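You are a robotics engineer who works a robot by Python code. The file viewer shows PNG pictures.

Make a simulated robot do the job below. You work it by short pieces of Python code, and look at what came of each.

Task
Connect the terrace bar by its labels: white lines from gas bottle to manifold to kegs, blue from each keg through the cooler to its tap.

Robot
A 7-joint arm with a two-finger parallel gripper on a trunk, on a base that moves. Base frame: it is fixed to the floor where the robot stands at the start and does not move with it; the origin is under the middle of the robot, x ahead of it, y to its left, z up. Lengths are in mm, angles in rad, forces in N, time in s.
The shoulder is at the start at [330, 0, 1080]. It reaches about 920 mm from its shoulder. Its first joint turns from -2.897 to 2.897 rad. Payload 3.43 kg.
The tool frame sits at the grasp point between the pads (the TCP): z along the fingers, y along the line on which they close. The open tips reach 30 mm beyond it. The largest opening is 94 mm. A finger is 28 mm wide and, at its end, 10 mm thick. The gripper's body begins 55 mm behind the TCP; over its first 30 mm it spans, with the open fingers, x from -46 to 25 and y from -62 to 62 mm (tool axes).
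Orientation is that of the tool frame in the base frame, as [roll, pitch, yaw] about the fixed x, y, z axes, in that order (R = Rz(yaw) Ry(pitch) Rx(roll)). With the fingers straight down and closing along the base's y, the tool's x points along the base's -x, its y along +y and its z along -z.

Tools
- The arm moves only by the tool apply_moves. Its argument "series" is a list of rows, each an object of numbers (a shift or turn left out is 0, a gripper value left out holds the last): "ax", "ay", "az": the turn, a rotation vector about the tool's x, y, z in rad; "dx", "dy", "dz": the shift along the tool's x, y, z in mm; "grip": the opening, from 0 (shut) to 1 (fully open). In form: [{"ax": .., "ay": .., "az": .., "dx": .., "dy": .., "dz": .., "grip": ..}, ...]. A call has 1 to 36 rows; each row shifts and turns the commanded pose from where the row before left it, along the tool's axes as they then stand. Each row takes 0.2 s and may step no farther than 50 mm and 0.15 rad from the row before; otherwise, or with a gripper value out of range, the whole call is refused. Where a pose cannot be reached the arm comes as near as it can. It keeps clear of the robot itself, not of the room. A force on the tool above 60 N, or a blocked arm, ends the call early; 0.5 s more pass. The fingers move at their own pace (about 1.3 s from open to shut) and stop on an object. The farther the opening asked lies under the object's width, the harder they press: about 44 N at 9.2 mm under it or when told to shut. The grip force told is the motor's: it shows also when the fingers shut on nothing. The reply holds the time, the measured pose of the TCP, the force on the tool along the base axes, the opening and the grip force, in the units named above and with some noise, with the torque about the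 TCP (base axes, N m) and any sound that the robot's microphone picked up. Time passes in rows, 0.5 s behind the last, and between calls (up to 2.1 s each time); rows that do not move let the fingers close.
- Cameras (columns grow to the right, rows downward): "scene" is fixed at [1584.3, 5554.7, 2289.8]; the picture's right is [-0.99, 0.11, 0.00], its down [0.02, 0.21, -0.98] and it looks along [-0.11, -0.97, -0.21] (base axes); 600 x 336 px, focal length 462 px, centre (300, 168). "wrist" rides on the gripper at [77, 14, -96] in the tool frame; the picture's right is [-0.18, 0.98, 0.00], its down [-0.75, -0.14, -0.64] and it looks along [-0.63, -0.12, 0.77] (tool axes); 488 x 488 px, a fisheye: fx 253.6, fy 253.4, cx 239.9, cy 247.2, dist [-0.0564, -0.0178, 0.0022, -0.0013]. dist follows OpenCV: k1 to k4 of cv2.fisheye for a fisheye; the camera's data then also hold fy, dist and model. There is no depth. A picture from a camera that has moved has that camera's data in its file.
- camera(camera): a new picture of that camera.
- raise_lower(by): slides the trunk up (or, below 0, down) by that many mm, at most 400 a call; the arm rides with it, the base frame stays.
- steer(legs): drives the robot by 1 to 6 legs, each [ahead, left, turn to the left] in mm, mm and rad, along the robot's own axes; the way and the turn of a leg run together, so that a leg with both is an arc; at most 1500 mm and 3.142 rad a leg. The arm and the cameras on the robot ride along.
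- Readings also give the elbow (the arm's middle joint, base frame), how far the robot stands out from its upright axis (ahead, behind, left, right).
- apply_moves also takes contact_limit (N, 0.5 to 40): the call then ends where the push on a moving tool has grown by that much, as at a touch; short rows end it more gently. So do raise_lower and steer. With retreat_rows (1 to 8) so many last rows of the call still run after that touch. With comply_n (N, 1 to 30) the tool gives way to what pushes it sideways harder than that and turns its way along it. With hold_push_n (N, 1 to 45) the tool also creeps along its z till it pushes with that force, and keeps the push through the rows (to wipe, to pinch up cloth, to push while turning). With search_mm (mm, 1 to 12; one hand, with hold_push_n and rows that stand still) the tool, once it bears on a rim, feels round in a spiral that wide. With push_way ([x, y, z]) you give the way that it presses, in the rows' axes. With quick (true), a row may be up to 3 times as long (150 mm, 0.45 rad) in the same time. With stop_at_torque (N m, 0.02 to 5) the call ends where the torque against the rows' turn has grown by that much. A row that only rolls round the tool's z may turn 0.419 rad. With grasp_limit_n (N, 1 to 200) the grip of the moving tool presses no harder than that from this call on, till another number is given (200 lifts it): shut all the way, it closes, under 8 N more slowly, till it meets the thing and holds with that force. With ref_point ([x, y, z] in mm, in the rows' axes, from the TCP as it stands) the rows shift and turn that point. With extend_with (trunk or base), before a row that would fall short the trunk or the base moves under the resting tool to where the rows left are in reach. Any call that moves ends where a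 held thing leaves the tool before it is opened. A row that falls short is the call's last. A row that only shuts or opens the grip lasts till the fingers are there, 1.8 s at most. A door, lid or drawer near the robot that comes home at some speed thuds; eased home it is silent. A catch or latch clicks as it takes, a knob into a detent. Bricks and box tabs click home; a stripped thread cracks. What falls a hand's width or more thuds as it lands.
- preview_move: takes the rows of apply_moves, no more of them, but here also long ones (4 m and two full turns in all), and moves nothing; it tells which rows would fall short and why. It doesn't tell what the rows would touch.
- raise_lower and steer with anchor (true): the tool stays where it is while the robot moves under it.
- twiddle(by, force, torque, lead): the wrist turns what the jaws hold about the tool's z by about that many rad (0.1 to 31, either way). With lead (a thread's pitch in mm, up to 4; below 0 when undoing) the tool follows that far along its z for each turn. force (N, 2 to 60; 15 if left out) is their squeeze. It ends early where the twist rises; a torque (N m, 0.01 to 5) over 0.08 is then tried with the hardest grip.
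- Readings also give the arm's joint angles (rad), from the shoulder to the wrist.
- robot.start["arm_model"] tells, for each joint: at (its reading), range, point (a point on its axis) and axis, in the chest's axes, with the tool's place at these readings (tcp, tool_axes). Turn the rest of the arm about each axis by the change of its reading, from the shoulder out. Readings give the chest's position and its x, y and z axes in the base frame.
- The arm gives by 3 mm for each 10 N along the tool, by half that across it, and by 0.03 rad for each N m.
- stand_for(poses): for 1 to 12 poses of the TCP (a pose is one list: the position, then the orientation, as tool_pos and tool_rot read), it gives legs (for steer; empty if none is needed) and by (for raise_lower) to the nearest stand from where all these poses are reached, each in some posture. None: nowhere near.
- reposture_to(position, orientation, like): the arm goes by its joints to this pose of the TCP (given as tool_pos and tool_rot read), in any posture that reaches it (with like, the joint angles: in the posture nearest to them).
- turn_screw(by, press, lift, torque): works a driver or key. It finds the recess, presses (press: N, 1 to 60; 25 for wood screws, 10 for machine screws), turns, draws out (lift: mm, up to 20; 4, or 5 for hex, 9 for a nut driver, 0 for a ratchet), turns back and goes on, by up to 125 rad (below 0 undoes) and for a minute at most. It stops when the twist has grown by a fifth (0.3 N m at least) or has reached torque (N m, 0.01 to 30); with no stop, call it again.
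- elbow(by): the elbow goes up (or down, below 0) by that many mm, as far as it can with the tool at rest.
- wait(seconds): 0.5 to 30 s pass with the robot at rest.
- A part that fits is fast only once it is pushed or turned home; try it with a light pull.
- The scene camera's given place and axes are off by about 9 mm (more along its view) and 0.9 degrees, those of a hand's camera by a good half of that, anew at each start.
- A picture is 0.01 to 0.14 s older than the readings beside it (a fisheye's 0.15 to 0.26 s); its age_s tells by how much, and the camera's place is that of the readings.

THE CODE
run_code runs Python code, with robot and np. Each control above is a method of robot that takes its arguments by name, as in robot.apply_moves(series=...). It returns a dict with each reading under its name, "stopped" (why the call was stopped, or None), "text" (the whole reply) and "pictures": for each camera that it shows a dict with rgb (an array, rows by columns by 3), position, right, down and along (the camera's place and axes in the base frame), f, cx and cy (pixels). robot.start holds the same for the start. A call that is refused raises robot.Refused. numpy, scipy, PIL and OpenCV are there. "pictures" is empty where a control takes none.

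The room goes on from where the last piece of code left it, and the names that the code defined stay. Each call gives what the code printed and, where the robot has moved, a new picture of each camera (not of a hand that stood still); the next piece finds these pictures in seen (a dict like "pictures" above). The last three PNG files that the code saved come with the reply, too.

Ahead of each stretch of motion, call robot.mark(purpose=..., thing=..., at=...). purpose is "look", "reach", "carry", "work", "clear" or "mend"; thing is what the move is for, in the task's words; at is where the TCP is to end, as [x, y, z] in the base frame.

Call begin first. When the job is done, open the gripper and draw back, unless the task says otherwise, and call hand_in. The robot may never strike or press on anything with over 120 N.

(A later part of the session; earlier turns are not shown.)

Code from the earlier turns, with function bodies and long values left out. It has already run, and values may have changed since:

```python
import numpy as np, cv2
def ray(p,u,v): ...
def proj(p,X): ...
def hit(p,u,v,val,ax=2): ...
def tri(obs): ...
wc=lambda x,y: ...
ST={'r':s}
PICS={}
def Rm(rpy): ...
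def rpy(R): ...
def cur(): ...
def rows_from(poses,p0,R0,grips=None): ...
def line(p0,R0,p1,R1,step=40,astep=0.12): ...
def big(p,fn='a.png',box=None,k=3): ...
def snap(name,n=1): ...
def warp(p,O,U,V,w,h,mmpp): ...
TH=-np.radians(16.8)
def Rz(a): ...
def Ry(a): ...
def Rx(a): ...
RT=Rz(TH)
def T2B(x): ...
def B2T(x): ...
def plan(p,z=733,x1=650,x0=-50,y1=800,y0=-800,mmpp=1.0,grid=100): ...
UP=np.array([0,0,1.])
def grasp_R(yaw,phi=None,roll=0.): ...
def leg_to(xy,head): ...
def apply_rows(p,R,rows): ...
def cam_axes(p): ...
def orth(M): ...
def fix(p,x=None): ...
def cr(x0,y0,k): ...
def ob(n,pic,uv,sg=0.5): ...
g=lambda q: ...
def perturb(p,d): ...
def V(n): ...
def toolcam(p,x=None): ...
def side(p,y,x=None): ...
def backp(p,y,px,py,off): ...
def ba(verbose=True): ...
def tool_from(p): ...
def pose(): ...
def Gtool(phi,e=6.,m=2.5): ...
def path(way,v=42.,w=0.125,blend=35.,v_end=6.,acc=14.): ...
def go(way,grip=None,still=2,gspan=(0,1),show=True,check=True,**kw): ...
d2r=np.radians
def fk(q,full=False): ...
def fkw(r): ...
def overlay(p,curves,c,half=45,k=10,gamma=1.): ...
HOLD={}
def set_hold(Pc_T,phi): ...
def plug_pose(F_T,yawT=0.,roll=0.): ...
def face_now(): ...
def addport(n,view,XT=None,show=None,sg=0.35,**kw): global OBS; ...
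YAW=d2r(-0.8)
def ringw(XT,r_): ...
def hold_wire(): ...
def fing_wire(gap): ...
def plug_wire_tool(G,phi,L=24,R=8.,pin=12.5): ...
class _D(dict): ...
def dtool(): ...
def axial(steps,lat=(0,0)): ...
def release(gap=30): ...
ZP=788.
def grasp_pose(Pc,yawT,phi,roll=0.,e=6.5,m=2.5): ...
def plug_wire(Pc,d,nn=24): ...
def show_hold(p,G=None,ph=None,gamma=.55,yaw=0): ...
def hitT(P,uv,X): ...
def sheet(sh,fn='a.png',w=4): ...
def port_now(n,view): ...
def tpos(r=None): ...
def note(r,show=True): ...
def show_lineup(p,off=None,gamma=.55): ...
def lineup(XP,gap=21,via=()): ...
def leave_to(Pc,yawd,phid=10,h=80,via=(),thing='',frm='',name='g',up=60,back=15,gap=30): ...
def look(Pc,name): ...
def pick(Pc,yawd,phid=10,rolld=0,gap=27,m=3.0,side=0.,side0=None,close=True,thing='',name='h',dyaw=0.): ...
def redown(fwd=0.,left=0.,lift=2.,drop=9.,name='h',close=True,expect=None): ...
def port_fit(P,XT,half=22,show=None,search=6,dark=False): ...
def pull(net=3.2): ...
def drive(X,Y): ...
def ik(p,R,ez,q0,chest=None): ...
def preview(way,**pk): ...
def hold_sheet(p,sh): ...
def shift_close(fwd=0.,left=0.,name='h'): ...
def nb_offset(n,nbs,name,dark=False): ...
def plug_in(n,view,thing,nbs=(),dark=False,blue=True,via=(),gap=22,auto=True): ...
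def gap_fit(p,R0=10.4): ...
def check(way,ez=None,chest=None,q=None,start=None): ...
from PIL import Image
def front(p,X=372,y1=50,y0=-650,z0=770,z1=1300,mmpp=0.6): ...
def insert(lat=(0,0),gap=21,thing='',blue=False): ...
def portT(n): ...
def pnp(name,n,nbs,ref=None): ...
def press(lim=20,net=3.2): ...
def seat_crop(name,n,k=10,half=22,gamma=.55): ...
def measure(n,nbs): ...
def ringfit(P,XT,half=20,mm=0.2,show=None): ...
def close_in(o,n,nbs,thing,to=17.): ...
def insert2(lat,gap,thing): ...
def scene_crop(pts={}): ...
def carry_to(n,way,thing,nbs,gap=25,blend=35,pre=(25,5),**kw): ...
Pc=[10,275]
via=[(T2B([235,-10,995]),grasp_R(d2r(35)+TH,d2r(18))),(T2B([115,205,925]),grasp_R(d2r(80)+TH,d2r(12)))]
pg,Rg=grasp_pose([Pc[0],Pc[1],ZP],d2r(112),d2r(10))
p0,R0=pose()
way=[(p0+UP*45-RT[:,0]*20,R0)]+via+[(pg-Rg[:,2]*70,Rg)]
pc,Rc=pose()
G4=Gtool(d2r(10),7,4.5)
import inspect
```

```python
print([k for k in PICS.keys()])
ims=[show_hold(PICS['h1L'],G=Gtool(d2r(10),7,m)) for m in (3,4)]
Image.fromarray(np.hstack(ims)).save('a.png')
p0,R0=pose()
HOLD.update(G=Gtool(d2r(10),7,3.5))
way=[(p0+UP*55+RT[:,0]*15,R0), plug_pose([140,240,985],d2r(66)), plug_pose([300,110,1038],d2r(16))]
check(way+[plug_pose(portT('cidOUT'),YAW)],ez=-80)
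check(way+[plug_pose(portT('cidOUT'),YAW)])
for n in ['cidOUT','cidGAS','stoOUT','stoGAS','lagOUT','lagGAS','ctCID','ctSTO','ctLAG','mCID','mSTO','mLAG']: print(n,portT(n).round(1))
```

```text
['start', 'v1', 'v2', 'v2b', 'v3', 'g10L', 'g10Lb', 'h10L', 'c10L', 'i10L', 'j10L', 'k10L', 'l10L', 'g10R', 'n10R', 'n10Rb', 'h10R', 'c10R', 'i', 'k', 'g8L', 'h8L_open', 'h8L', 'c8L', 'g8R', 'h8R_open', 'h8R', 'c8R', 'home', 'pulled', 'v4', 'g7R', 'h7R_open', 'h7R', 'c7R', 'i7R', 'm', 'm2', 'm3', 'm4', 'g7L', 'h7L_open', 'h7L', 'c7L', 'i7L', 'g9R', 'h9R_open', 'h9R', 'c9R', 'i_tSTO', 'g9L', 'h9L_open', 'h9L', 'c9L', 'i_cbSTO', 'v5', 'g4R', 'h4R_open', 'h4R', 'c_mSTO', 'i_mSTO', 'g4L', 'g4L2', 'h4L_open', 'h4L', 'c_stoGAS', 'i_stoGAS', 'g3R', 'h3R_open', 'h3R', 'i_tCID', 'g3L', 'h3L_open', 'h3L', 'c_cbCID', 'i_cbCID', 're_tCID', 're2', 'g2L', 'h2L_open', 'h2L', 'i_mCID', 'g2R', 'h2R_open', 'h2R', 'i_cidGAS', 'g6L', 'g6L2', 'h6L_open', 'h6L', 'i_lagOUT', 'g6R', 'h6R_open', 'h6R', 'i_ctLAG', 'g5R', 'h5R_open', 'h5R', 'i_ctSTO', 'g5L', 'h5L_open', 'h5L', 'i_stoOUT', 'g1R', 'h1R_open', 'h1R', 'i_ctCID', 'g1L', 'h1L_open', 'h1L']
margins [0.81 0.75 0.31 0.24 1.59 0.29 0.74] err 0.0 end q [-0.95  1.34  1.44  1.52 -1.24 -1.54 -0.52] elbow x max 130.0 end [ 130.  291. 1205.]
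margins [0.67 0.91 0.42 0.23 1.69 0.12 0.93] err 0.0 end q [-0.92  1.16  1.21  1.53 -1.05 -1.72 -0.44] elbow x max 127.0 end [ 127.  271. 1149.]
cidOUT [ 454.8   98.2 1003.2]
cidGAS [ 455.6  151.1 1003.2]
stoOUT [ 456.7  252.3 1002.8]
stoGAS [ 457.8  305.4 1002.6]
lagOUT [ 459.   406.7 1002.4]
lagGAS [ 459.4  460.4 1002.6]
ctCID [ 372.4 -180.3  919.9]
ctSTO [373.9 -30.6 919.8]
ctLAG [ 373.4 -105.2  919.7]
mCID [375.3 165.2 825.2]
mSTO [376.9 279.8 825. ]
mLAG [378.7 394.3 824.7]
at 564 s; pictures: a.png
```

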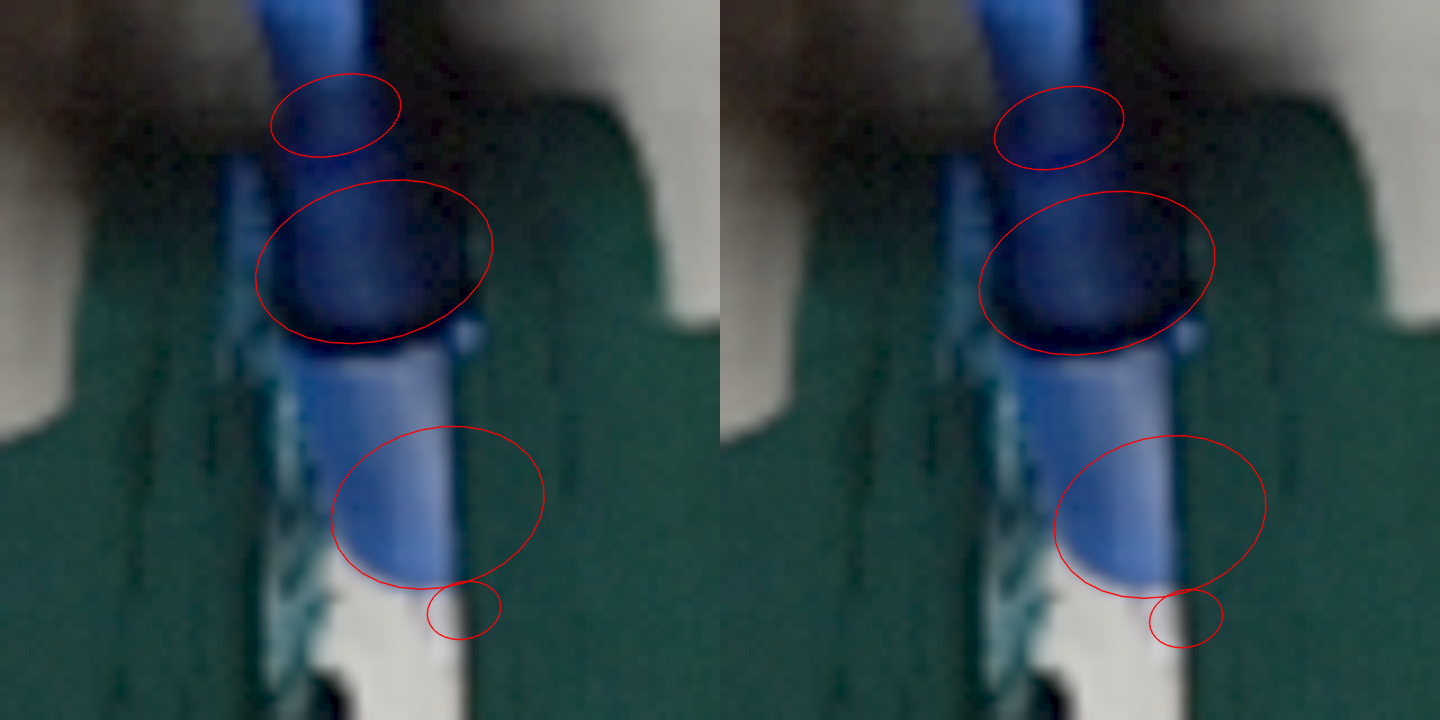

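```python
ims=[cv2.resize(show_hold(PICS[n]),(480,480)) for n in ('h1L','h5L','h1R','h6L','h6R','h5R')]
Image.fromarray(np.vstack([np.hstack(ims[:3]),np.hstack(ims[3:])])).save('a.png')
big(PICS['g1L'],'b.png'); big(PICS['i_stoOUT'],'c.png')
```

```text
at 564 s; pictures: a.png, b.png, c.png
```

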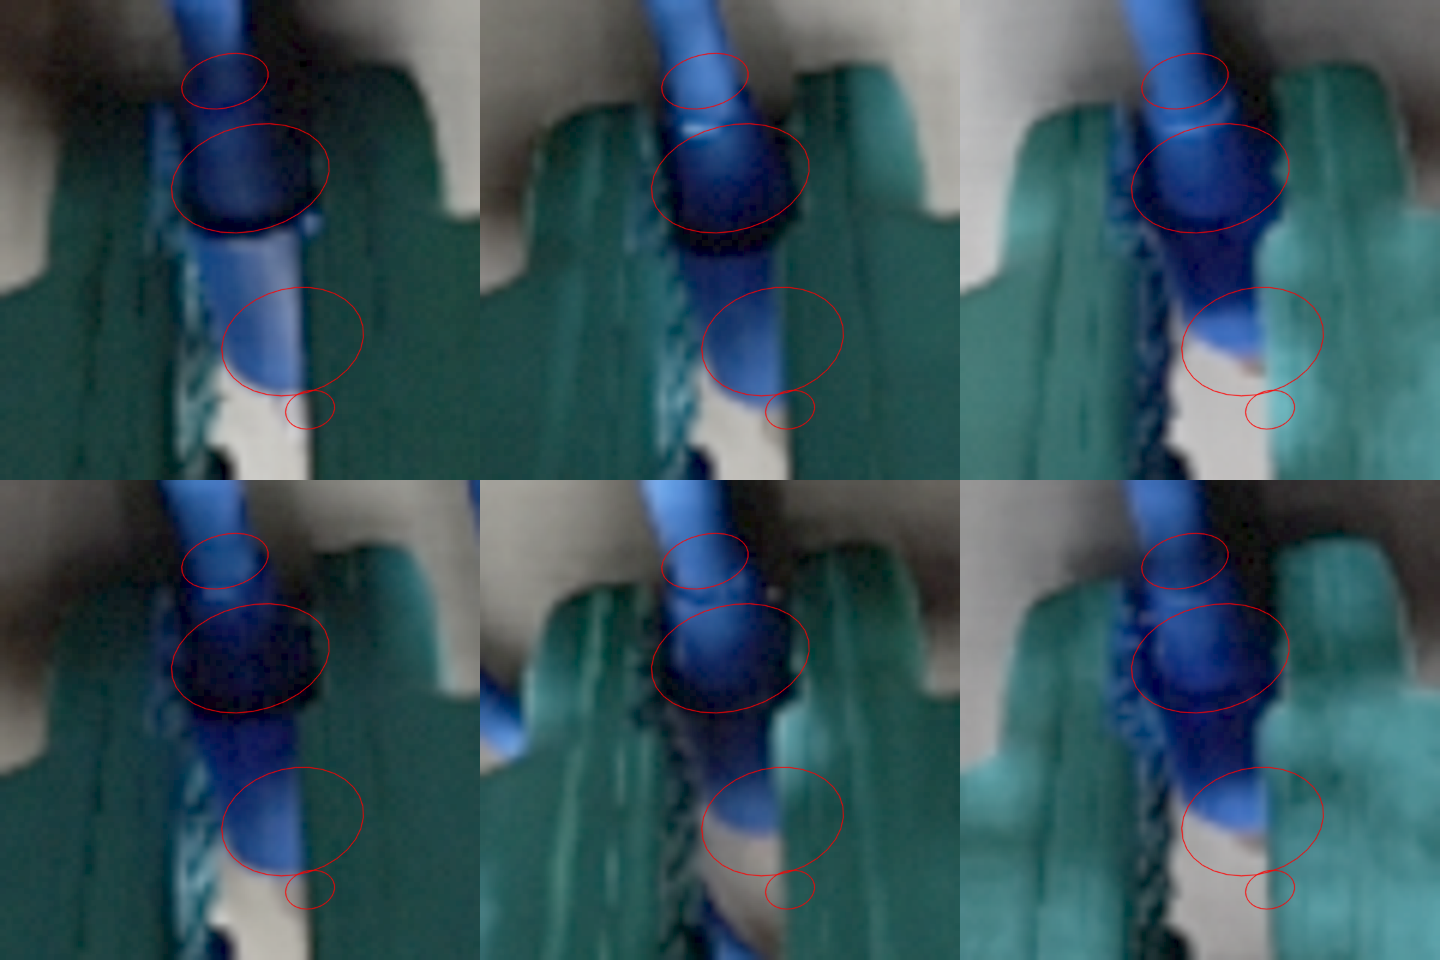

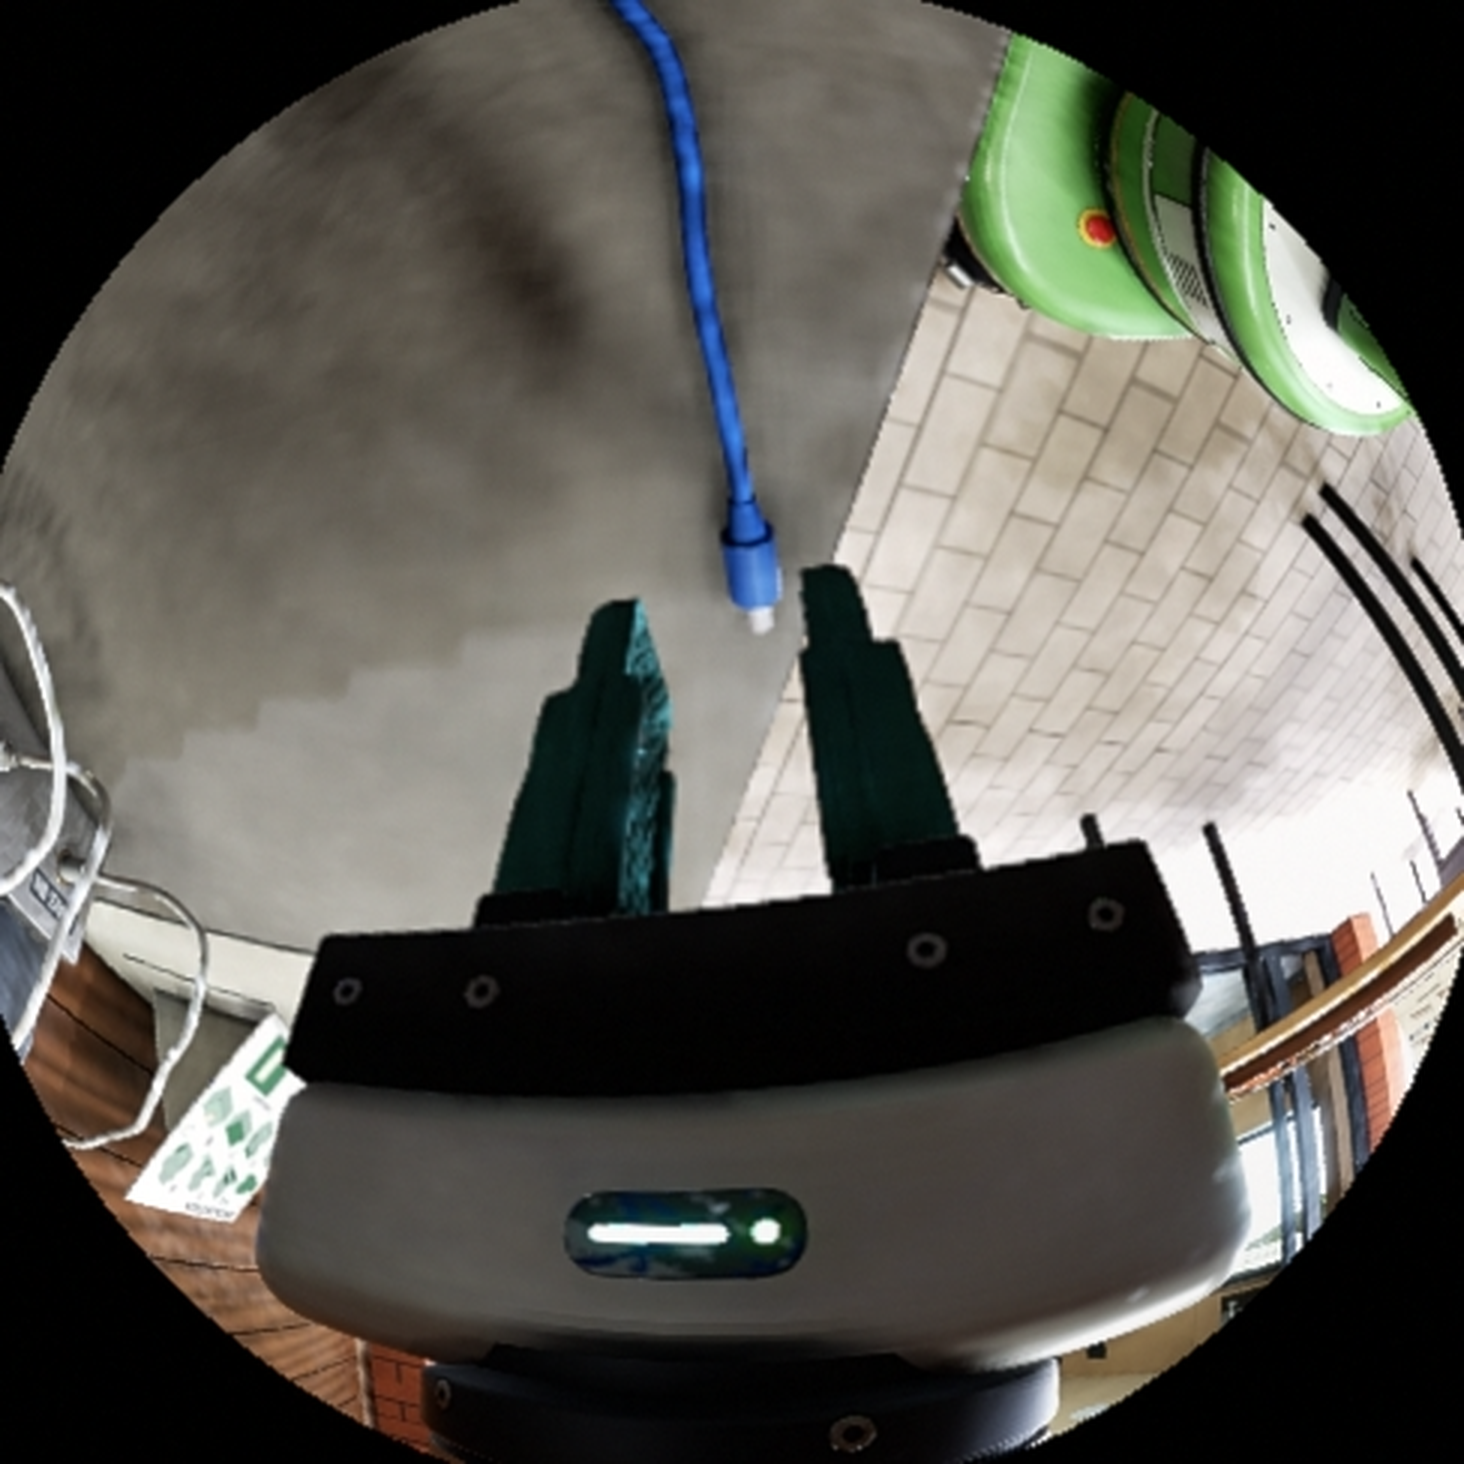

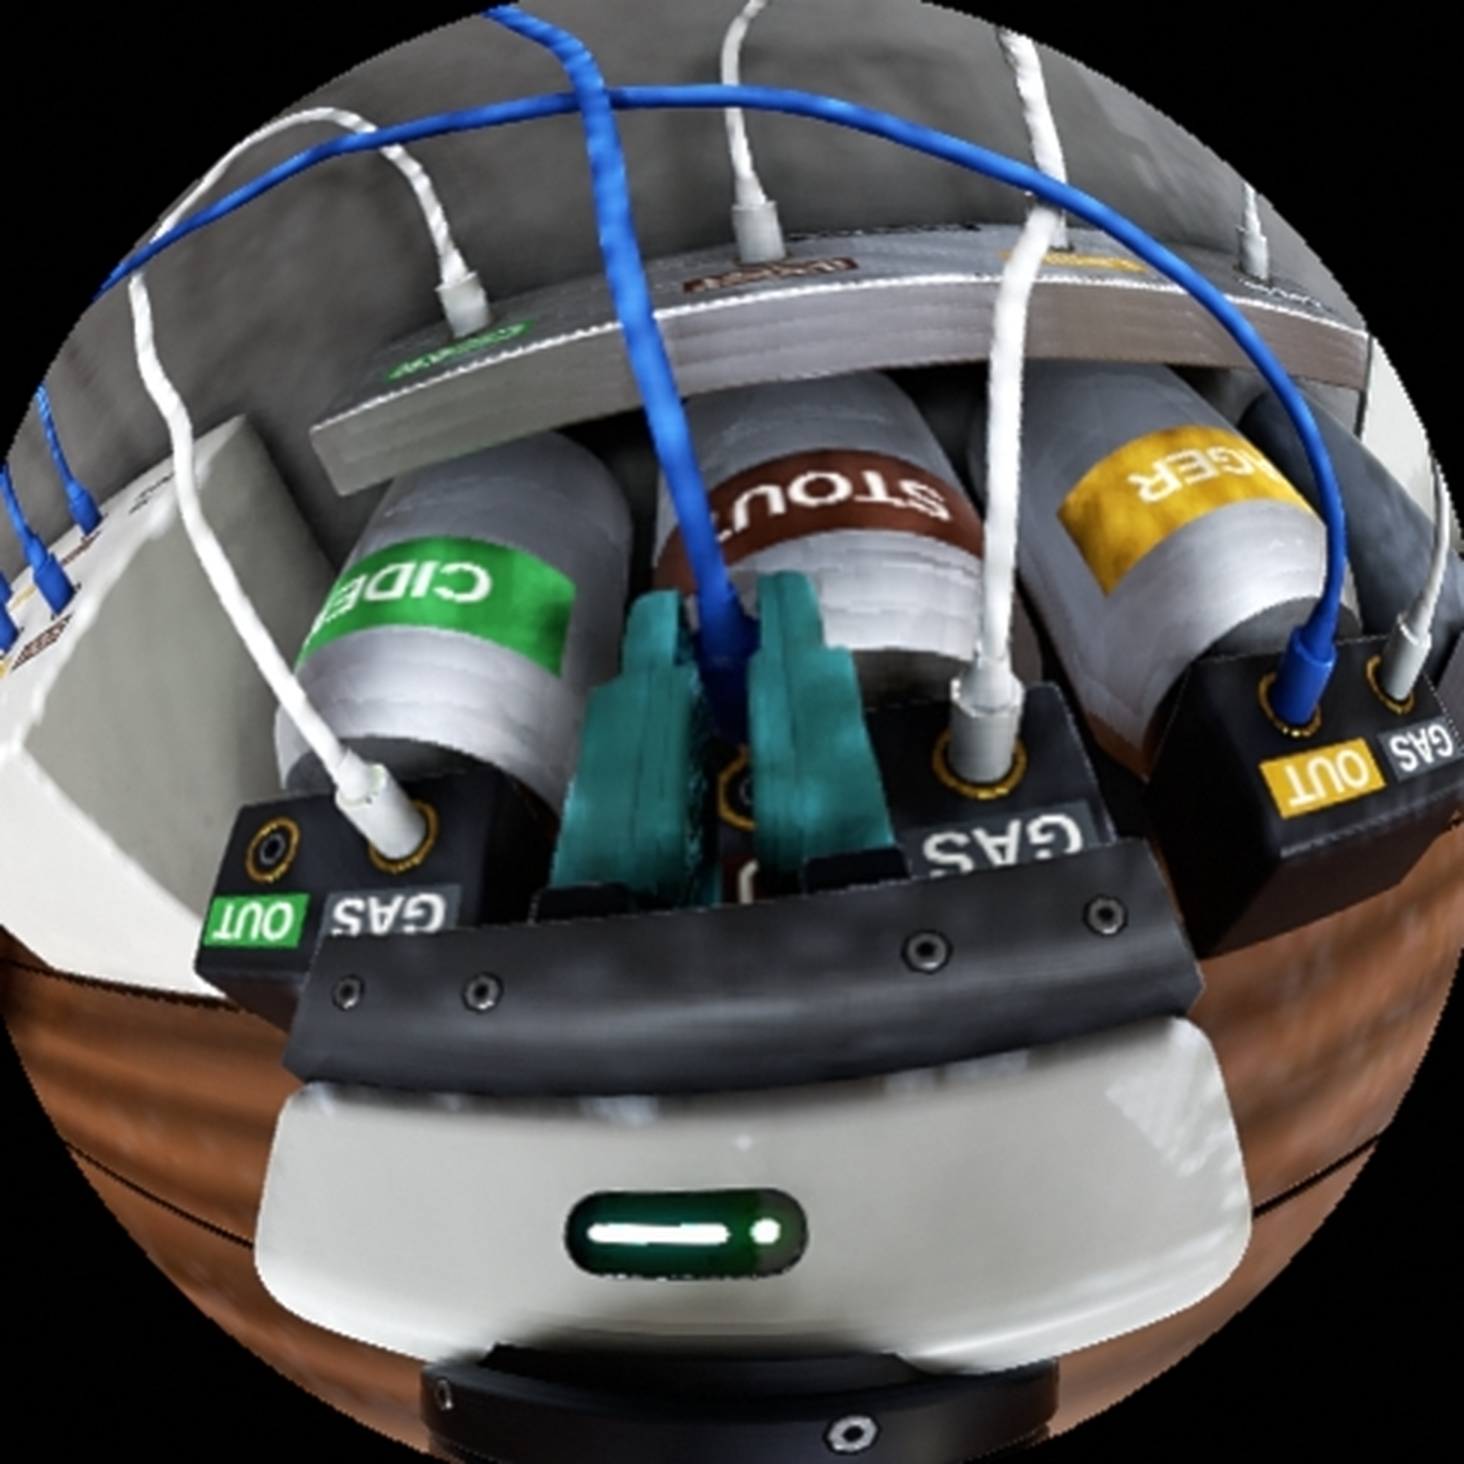

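```python
p0,R0=pose()
way=[(p0+UP*55+RT[:,0]*15,R0), plug_pose([140,235,985],d2r(66)), plug_pose([300,110,1038],d2r(16))]
o,off=carry_to('cidOUT',way,'blue line to cider keg OUT',['cidGAS','stoOUT','stoGAS'],gap=25,pre=(22,10),blend=45)
print(o,off)
```

```text
>> ['stops so far: 1', 'stopped in row 7: the held thing left the tool; the commanded pose is now the measured one']
t 565.9 rows 25 T [ 76.54 247.37 941.41] err [-331.76  148.52  -86.9 ] [   1.   -3. 1537.] F [ 1.26 -0.35  0.3 ] gap 0.0 stop stopped in row 7: the held thing left the tool; the commanded pose is now the measured one q [-1.943, 1.391, 1.911, 2.304, -1.045, -1.511, -1.953] elbow [-212.  367. 1208.]
  cidGAS [0.1 6.  6. ] 0.0
  stoOUT [0.1 6.  6. ] 0.0
  stoGAS [ 0.1  6.  -5.8] 0.018
shift [3.7 7.4 3. ] sd [1.7 0.7 0.6] res [ 0.5 -1.4  0.4 -2.3 -0.6  3.7] => gap,left,up [-144.55 -388.38   90.04]
between the fingers: left,up [-2.5  3.5]
code20:16: RuntimeWarning: invalid value encountered in cast
  cv2.polylines(im,[np.round(uv*16).astype(np.int32)],False,(255,0,0),1,cv2.LINE_AA,4)
[-144.55 -388.38   90.04] [-2.5  3.5]
at 566 s; pictures: scene, wrist, c.png, a.png, b.png
```

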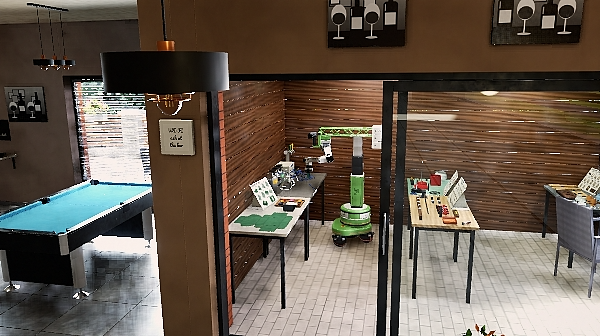

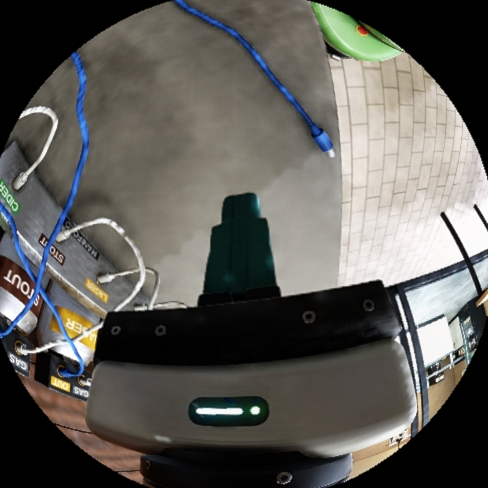

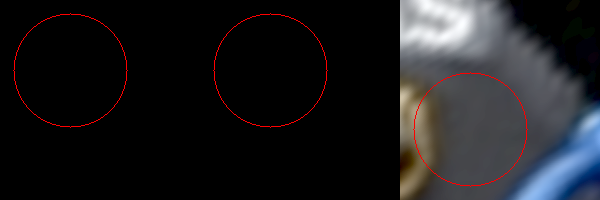

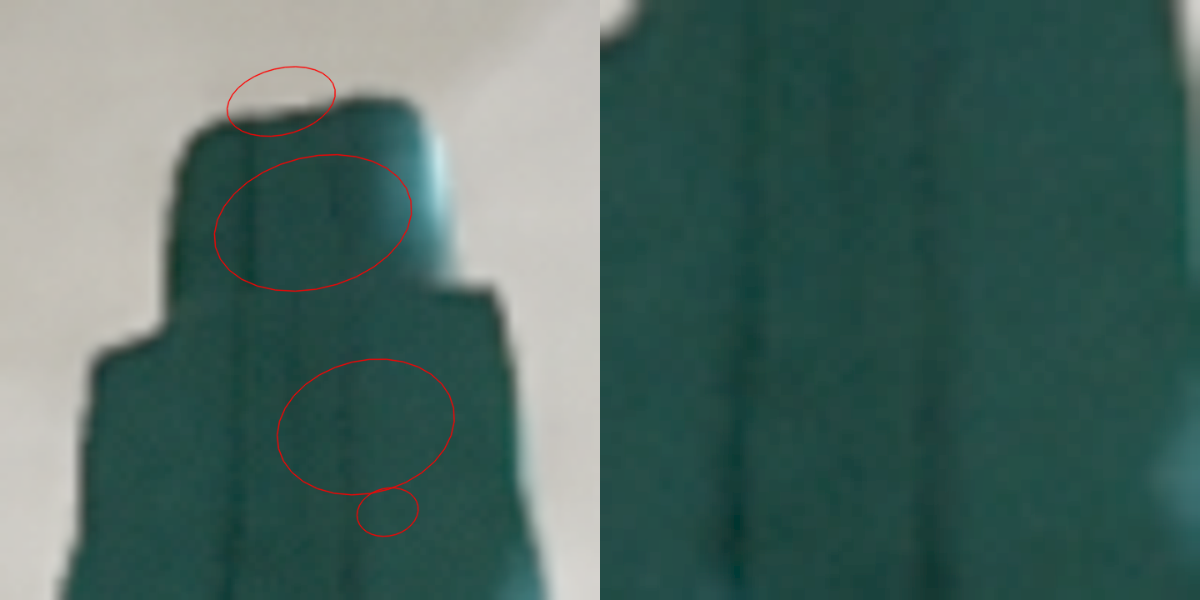

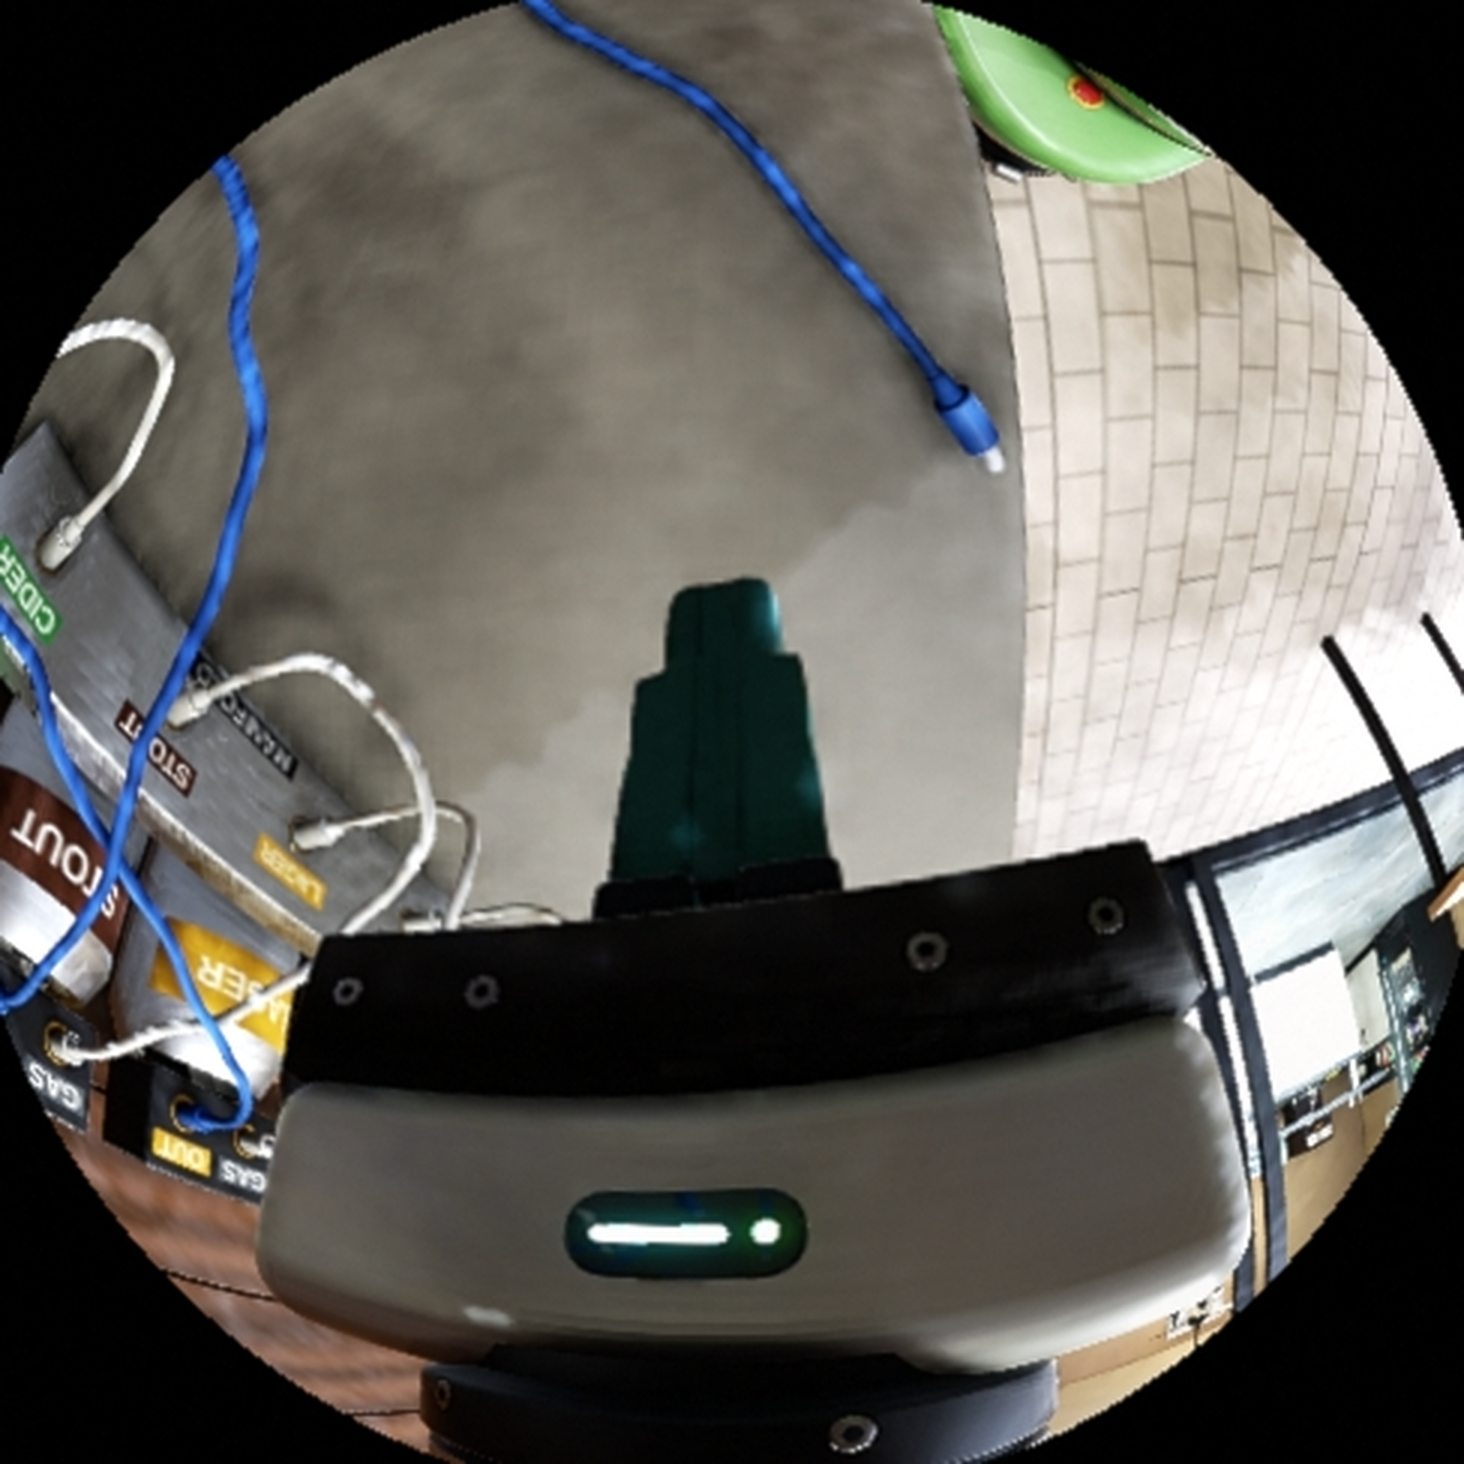

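```python
import types
fs=[k for k,v in globals().items() if isinstance(v,types.FunctionType) and v.__module__ in (None,'__main__','builtins') or (isinstance(v,types.FunctionType) and 'code' in v.__code__.co_filename[:5])]
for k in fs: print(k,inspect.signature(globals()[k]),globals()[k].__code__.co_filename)
print(ST['r']['text'])
```

```text
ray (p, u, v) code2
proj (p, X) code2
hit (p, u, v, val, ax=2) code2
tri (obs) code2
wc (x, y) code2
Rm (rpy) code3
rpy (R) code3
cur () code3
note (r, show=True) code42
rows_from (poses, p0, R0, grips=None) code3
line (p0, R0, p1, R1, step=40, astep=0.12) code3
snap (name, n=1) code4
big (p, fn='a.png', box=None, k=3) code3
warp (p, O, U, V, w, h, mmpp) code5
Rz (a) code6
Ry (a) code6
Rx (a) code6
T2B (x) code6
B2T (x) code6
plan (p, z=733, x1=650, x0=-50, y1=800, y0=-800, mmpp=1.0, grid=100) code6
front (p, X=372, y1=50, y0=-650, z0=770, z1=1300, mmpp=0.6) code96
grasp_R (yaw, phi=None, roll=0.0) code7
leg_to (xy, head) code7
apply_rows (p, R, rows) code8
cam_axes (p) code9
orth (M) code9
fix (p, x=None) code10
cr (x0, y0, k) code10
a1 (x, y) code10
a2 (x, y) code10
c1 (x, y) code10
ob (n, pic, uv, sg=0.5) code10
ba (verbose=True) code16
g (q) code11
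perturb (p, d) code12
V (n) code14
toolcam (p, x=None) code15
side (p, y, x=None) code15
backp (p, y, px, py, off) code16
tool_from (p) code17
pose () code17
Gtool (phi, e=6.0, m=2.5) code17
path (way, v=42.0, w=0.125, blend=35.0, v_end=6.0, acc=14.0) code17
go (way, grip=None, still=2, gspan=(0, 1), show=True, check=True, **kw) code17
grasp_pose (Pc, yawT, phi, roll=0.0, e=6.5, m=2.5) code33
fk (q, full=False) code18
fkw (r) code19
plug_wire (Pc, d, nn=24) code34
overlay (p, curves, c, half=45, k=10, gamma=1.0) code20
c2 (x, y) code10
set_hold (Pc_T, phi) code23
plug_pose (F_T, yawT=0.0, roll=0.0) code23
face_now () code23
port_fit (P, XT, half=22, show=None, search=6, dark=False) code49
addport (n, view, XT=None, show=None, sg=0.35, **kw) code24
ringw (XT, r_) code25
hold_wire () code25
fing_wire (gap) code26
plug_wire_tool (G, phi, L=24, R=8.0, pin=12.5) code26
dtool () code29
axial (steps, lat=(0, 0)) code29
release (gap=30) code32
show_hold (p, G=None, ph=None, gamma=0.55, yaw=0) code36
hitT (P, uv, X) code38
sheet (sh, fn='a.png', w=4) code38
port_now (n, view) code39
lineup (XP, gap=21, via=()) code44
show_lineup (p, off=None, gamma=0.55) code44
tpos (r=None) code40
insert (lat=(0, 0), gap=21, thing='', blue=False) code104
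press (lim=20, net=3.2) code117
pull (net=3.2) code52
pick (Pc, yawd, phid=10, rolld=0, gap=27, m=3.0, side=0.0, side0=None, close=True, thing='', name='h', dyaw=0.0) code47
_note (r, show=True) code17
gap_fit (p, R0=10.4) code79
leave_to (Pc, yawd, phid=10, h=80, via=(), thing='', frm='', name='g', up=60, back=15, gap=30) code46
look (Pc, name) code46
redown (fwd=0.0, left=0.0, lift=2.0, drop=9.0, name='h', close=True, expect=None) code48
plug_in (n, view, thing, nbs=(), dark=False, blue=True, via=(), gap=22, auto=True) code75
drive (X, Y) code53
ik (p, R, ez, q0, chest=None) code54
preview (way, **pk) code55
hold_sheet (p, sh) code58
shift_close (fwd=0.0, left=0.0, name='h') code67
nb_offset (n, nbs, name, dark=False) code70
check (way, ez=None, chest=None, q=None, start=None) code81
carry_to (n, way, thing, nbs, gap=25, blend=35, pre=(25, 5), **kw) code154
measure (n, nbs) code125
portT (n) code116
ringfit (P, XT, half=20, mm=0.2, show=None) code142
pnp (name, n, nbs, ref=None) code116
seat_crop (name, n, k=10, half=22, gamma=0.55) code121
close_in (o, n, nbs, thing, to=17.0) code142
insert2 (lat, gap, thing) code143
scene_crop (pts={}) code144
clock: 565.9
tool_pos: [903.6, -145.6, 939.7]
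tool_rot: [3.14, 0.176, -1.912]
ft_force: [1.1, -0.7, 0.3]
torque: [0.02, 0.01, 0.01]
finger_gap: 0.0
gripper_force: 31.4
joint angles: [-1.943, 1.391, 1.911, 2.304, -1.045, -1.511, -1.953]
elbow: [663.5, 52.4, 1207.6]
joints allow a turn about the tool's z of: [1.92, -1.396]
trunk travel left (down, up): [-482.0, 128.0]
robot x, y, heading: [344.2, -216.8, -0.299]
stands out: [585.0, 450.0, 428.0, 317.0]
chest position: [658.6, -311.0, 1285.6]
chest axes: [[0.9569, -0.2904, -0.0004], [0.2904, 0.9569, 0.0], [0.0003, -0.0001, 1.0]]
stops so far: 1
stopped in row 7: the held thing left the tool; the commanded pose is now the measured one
at 566 s; pictures: none, as the robot has not moved
```

```python
p=snap('drop',3)
im=plan(fix(p),z=787,x1=200,x0=-120,y1=480,y0=0,mmpp=0.4,grid=50)
(im if hasattr(im,'save') else Image.fromarray(im)).save('a.png')
```

```text
at 566 s; pictures: a.png
```

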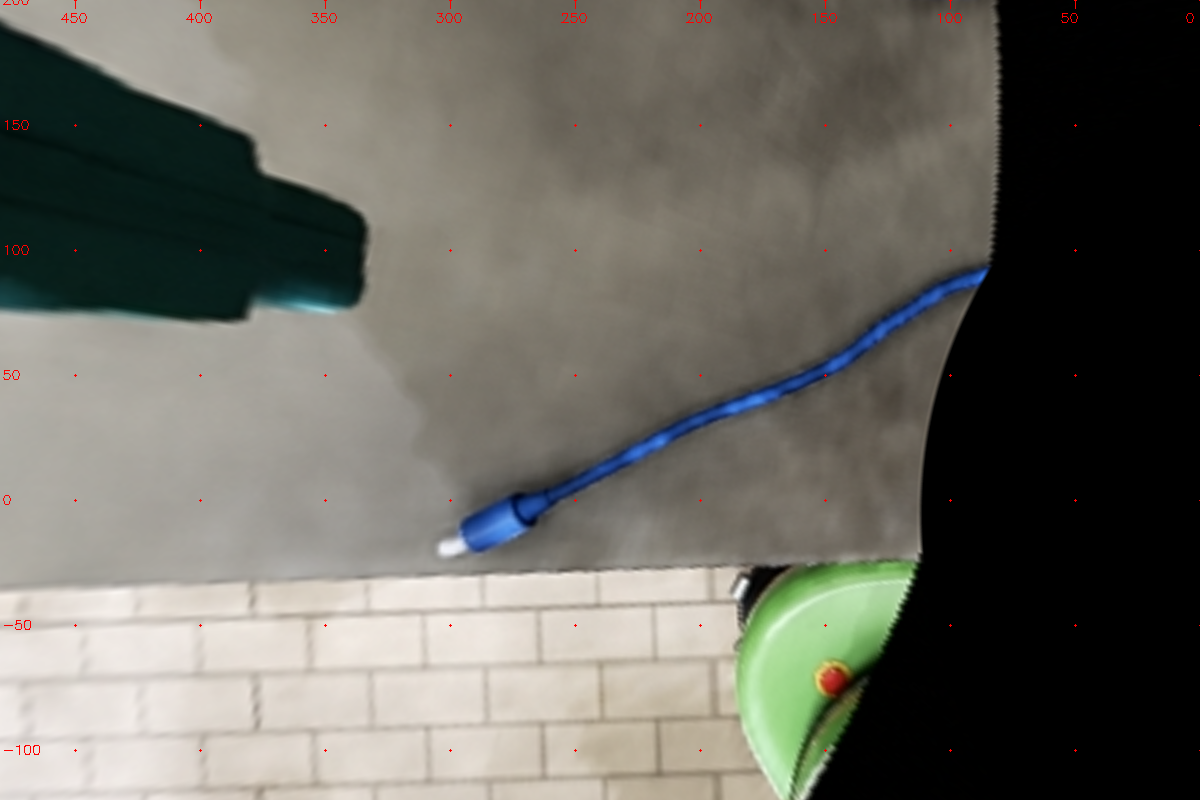

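```python
print('ZP',ZP)
for k,P in PICS.items():
    if k.startswith('h') and k!='home':
        t=P['tool']; 
        pc,Rc=t if isinstance(t,tuple) else (None,None)
        low=min(B2T(pc+Rc@np.array([13,y,30]))[2] for y in(-7,7))
        print(k.ljust(10),B2T(pc).round(1),'tilt',np.degrees(np.arccos(-Rc[2,2])).round(1),'roll',np.degrees(np.arcsin(Rc[2,1])).round(1),'low',low.round(1),'gap',P['gap'])
ims=[cv2.resize(show_hold(PICS[n],gamma=.45),(480,480)) for n in ('h1L_open','h5L_open','h6L_open','h1L','h5L','h6L')]
Image.fromarray(np.vstack([np.hstack(ims[:3]),np.hstack(ims[3:])])).save('a.png')
```

```text
ZP 788.0
h10L       [334.3 234.3 814.1] tilt 13.4 roll -6.2 low 781.5 gap 14.0
h10R       [316.8 176.5 812.6] tilt 10.7 roll 4.3 low 780.4 gap 14.4
h8L_open   [270.    7.  811.2] tilt 9.9 roll -0.1 low 779.4 gap 25.3
h8L        [268.3   6.4 810.8] tilt 9.9 roll -0.1 low 779.0 gap 14.2
h8R_open   [254.5  48.6 812.2] tilt 10.1 roll 0.1 low 780.4 gap 25.3
h8R        [254.4  47.9 812.9] tilt 10.0 roll 0.1 low 781.1 gap 13.4
h7R_open   [225.2 -96.9 811.7] tilt 9.9 roll -0.0 low 779.9 gap 29.5
h7R        [225.2 -96.7 811.7] tilt 9.8 roll 0.5 low 779.9 gap 14.5
h7L_open   [205.5   7.9 813.3] tilt 22.8 roll -0.0 low 780.6 gap 25.4
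h7L        [202.8   2.7 813.5] tilt 22.8 roll -0.0 low 780.8 gap 14.4
h9R_open   [ 304.8 -350.1  812.1] tilt 9.9 roll 0.1 low 780.3 gap 27.7
h9R        [ 305.7 -349.4  811. ] tilt 9.8 roll 0.1 low 779.2 gap 14.2
h9L_open   [266.6  85.5 813. ] tilt 22.8 roll 0.0 low 780.3 gap 28.3
h9L        [266.8  85.4 813. ] tilt 22.9 roll 0.0 low 780.3 gap 13.1
h4R_open   [ 97.9  45.7 812.1] tilt 9.9 roll 0.0 low 780.3 gap 26.6
h4R        [ 97.8  45.8 812.1] tilt 9.9 roll 0.0 low 780.3 gap 14.4
h4L_open   [ 66.8 546.8 812.1] tilt 10.3 roll 0.1 low 780.2 gap 30.3
h4L        [ 70.  546.2 812.9] tilt 10.3 roll 0.0 low 781.1 gap 13.6
h3R_open   [ 110.4 -456.   812.2] tilt 10.0 roll -0.0 low 780.4 gap 29.9
h3R        [ 111.2 -452.3  812.6] tilt 10.0 roll -0.0 low 780.8 gap 14.1
h3L_open   [ 55.1 118.2 813.4] tilt 22.9 roll -0.0 low 780.7 gap 30.3
h3L        [ 55.5 118.  812.4] tilt 22.9 roll -0.0 low 779.7 gap 14.1
h2L_open   [ 39.7  49.7 810.7] tilt 10.0 roll 0.1 low 778.9 gap 25.3
h2L        [ 39.9  49.9 810.7] tilt 10.0 roll 0.0 low 778.9 gap 14.1
h2R_open   [ 40.5 -82.9 811.9] tilt 9.9 roll 0.1 low 780.1 gap 25.4
h2R        [ 40.6 -82.8 812.1] tilt 9.9 roll 0.1 low 780.3 gap 14.4
h6L_open   [175.5 311.8 811.9] tilt 9.9 roll 0.1 low 780.1 gap 25.5
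h6L        [175.5 312.4 811.9] tilt 10.0 roll 0.1 low 780.1 gap 13.4
h6R_open   [154.1 -23.9 813.7] tilt 23.0 roll 0.0 low 781.0 gap 25.6
h6R        [152.3 -25.  813.7] tilt 23.0 roll 0.0 low 781.0 gap 13.6
h5R_open   [ 120.8 -146.3  812.7] tilt 22.7 roll 0.2 low 780.0 gap 28.5
h5R        [ 120.1 -143.7  813.5] tilt 22.7 roll 0.2 low 780.8 gap 14.2
h5L_open   [152.  482.2 811.1] tilt 10.1 roll 0.1 low 779.3 gap 30.7
h5L        [152.2 482.2 811.7] tilt 10.0 roll 0.1 low 779.9 gap 13.6
h1R_open   [   1.4 -265.   812.1] tilt 23.1 roll -0.3 low 779.4 gap 28.3
h1R        [   1.6 -264.8  812. ] tilt 23.1 roll -0.3 low 779.3 gap 14.4
h1L_open   [  2.8 278.2 812. ] tilt 10.0 roll 0.1 low 780.2 gap 28.4
h1L        [  2.3 281.  810.8] tilt 10.0 roll 0.1 low 779.0 gap 13.6
at 566 s; pictures: a.png
```

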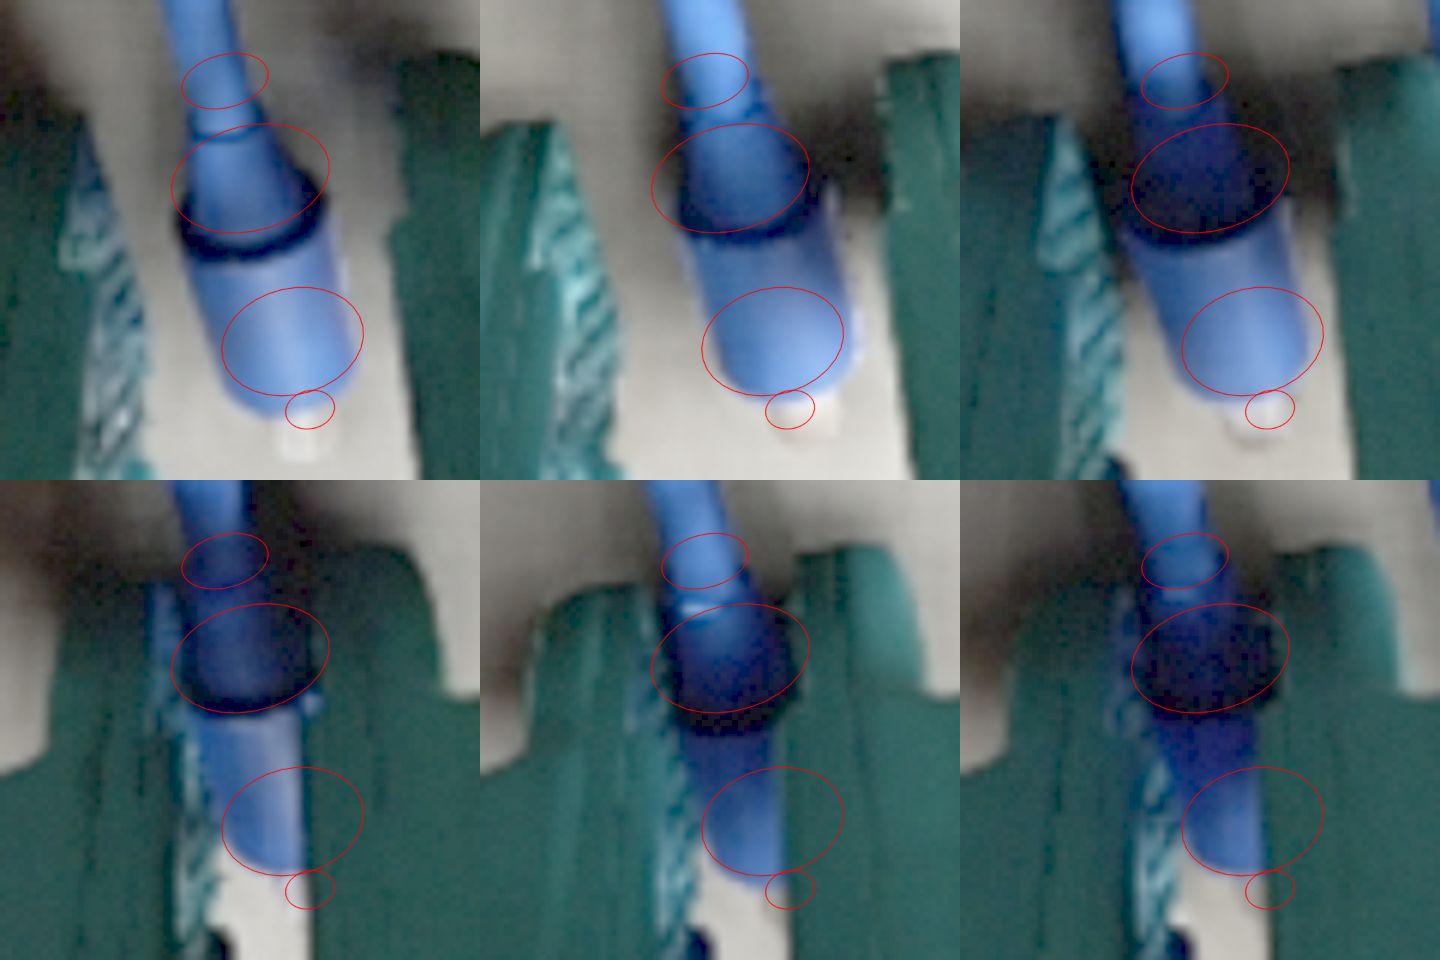

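```python
ps=[robot.camera(camera='scene')['pictures']['scene']['rgb'] for _ in range(10)]
im=np.mean(ps,0).astype(np.uint8)
Image.fromarray(im).crop((255,135,345,205)).resize((1440,1120),Image.BICUBIC).save('a.png')
Pc=[-9.5,282.5]; pg,Rg=grasp_pose([Pc[0],Pc[1],ZP],d2r(114),d2r(10))
check([(pg-Rg[:,2]*70,Rg),(pg,Rg)])
big(PICS['i_ctCID'],'b.png')
Image.fromarray(plan(fix(PICS['v3']),z=ZP,x1=400,x0=-100,y1=700,y0=-600,mmpp=1,grid=100)).save('c.png')
```

```text
margins [0.77 0.74 0.24 0.26 1.83 0.51 0.62] err 0.0 end q [-1.99  1.43  2.32  2.11 -0.86 -1.16 -2.39] elbow x max -217.0 end [-235.  361. 1208.]
at 566 s; pictures: a.png, b.png, c.png
```

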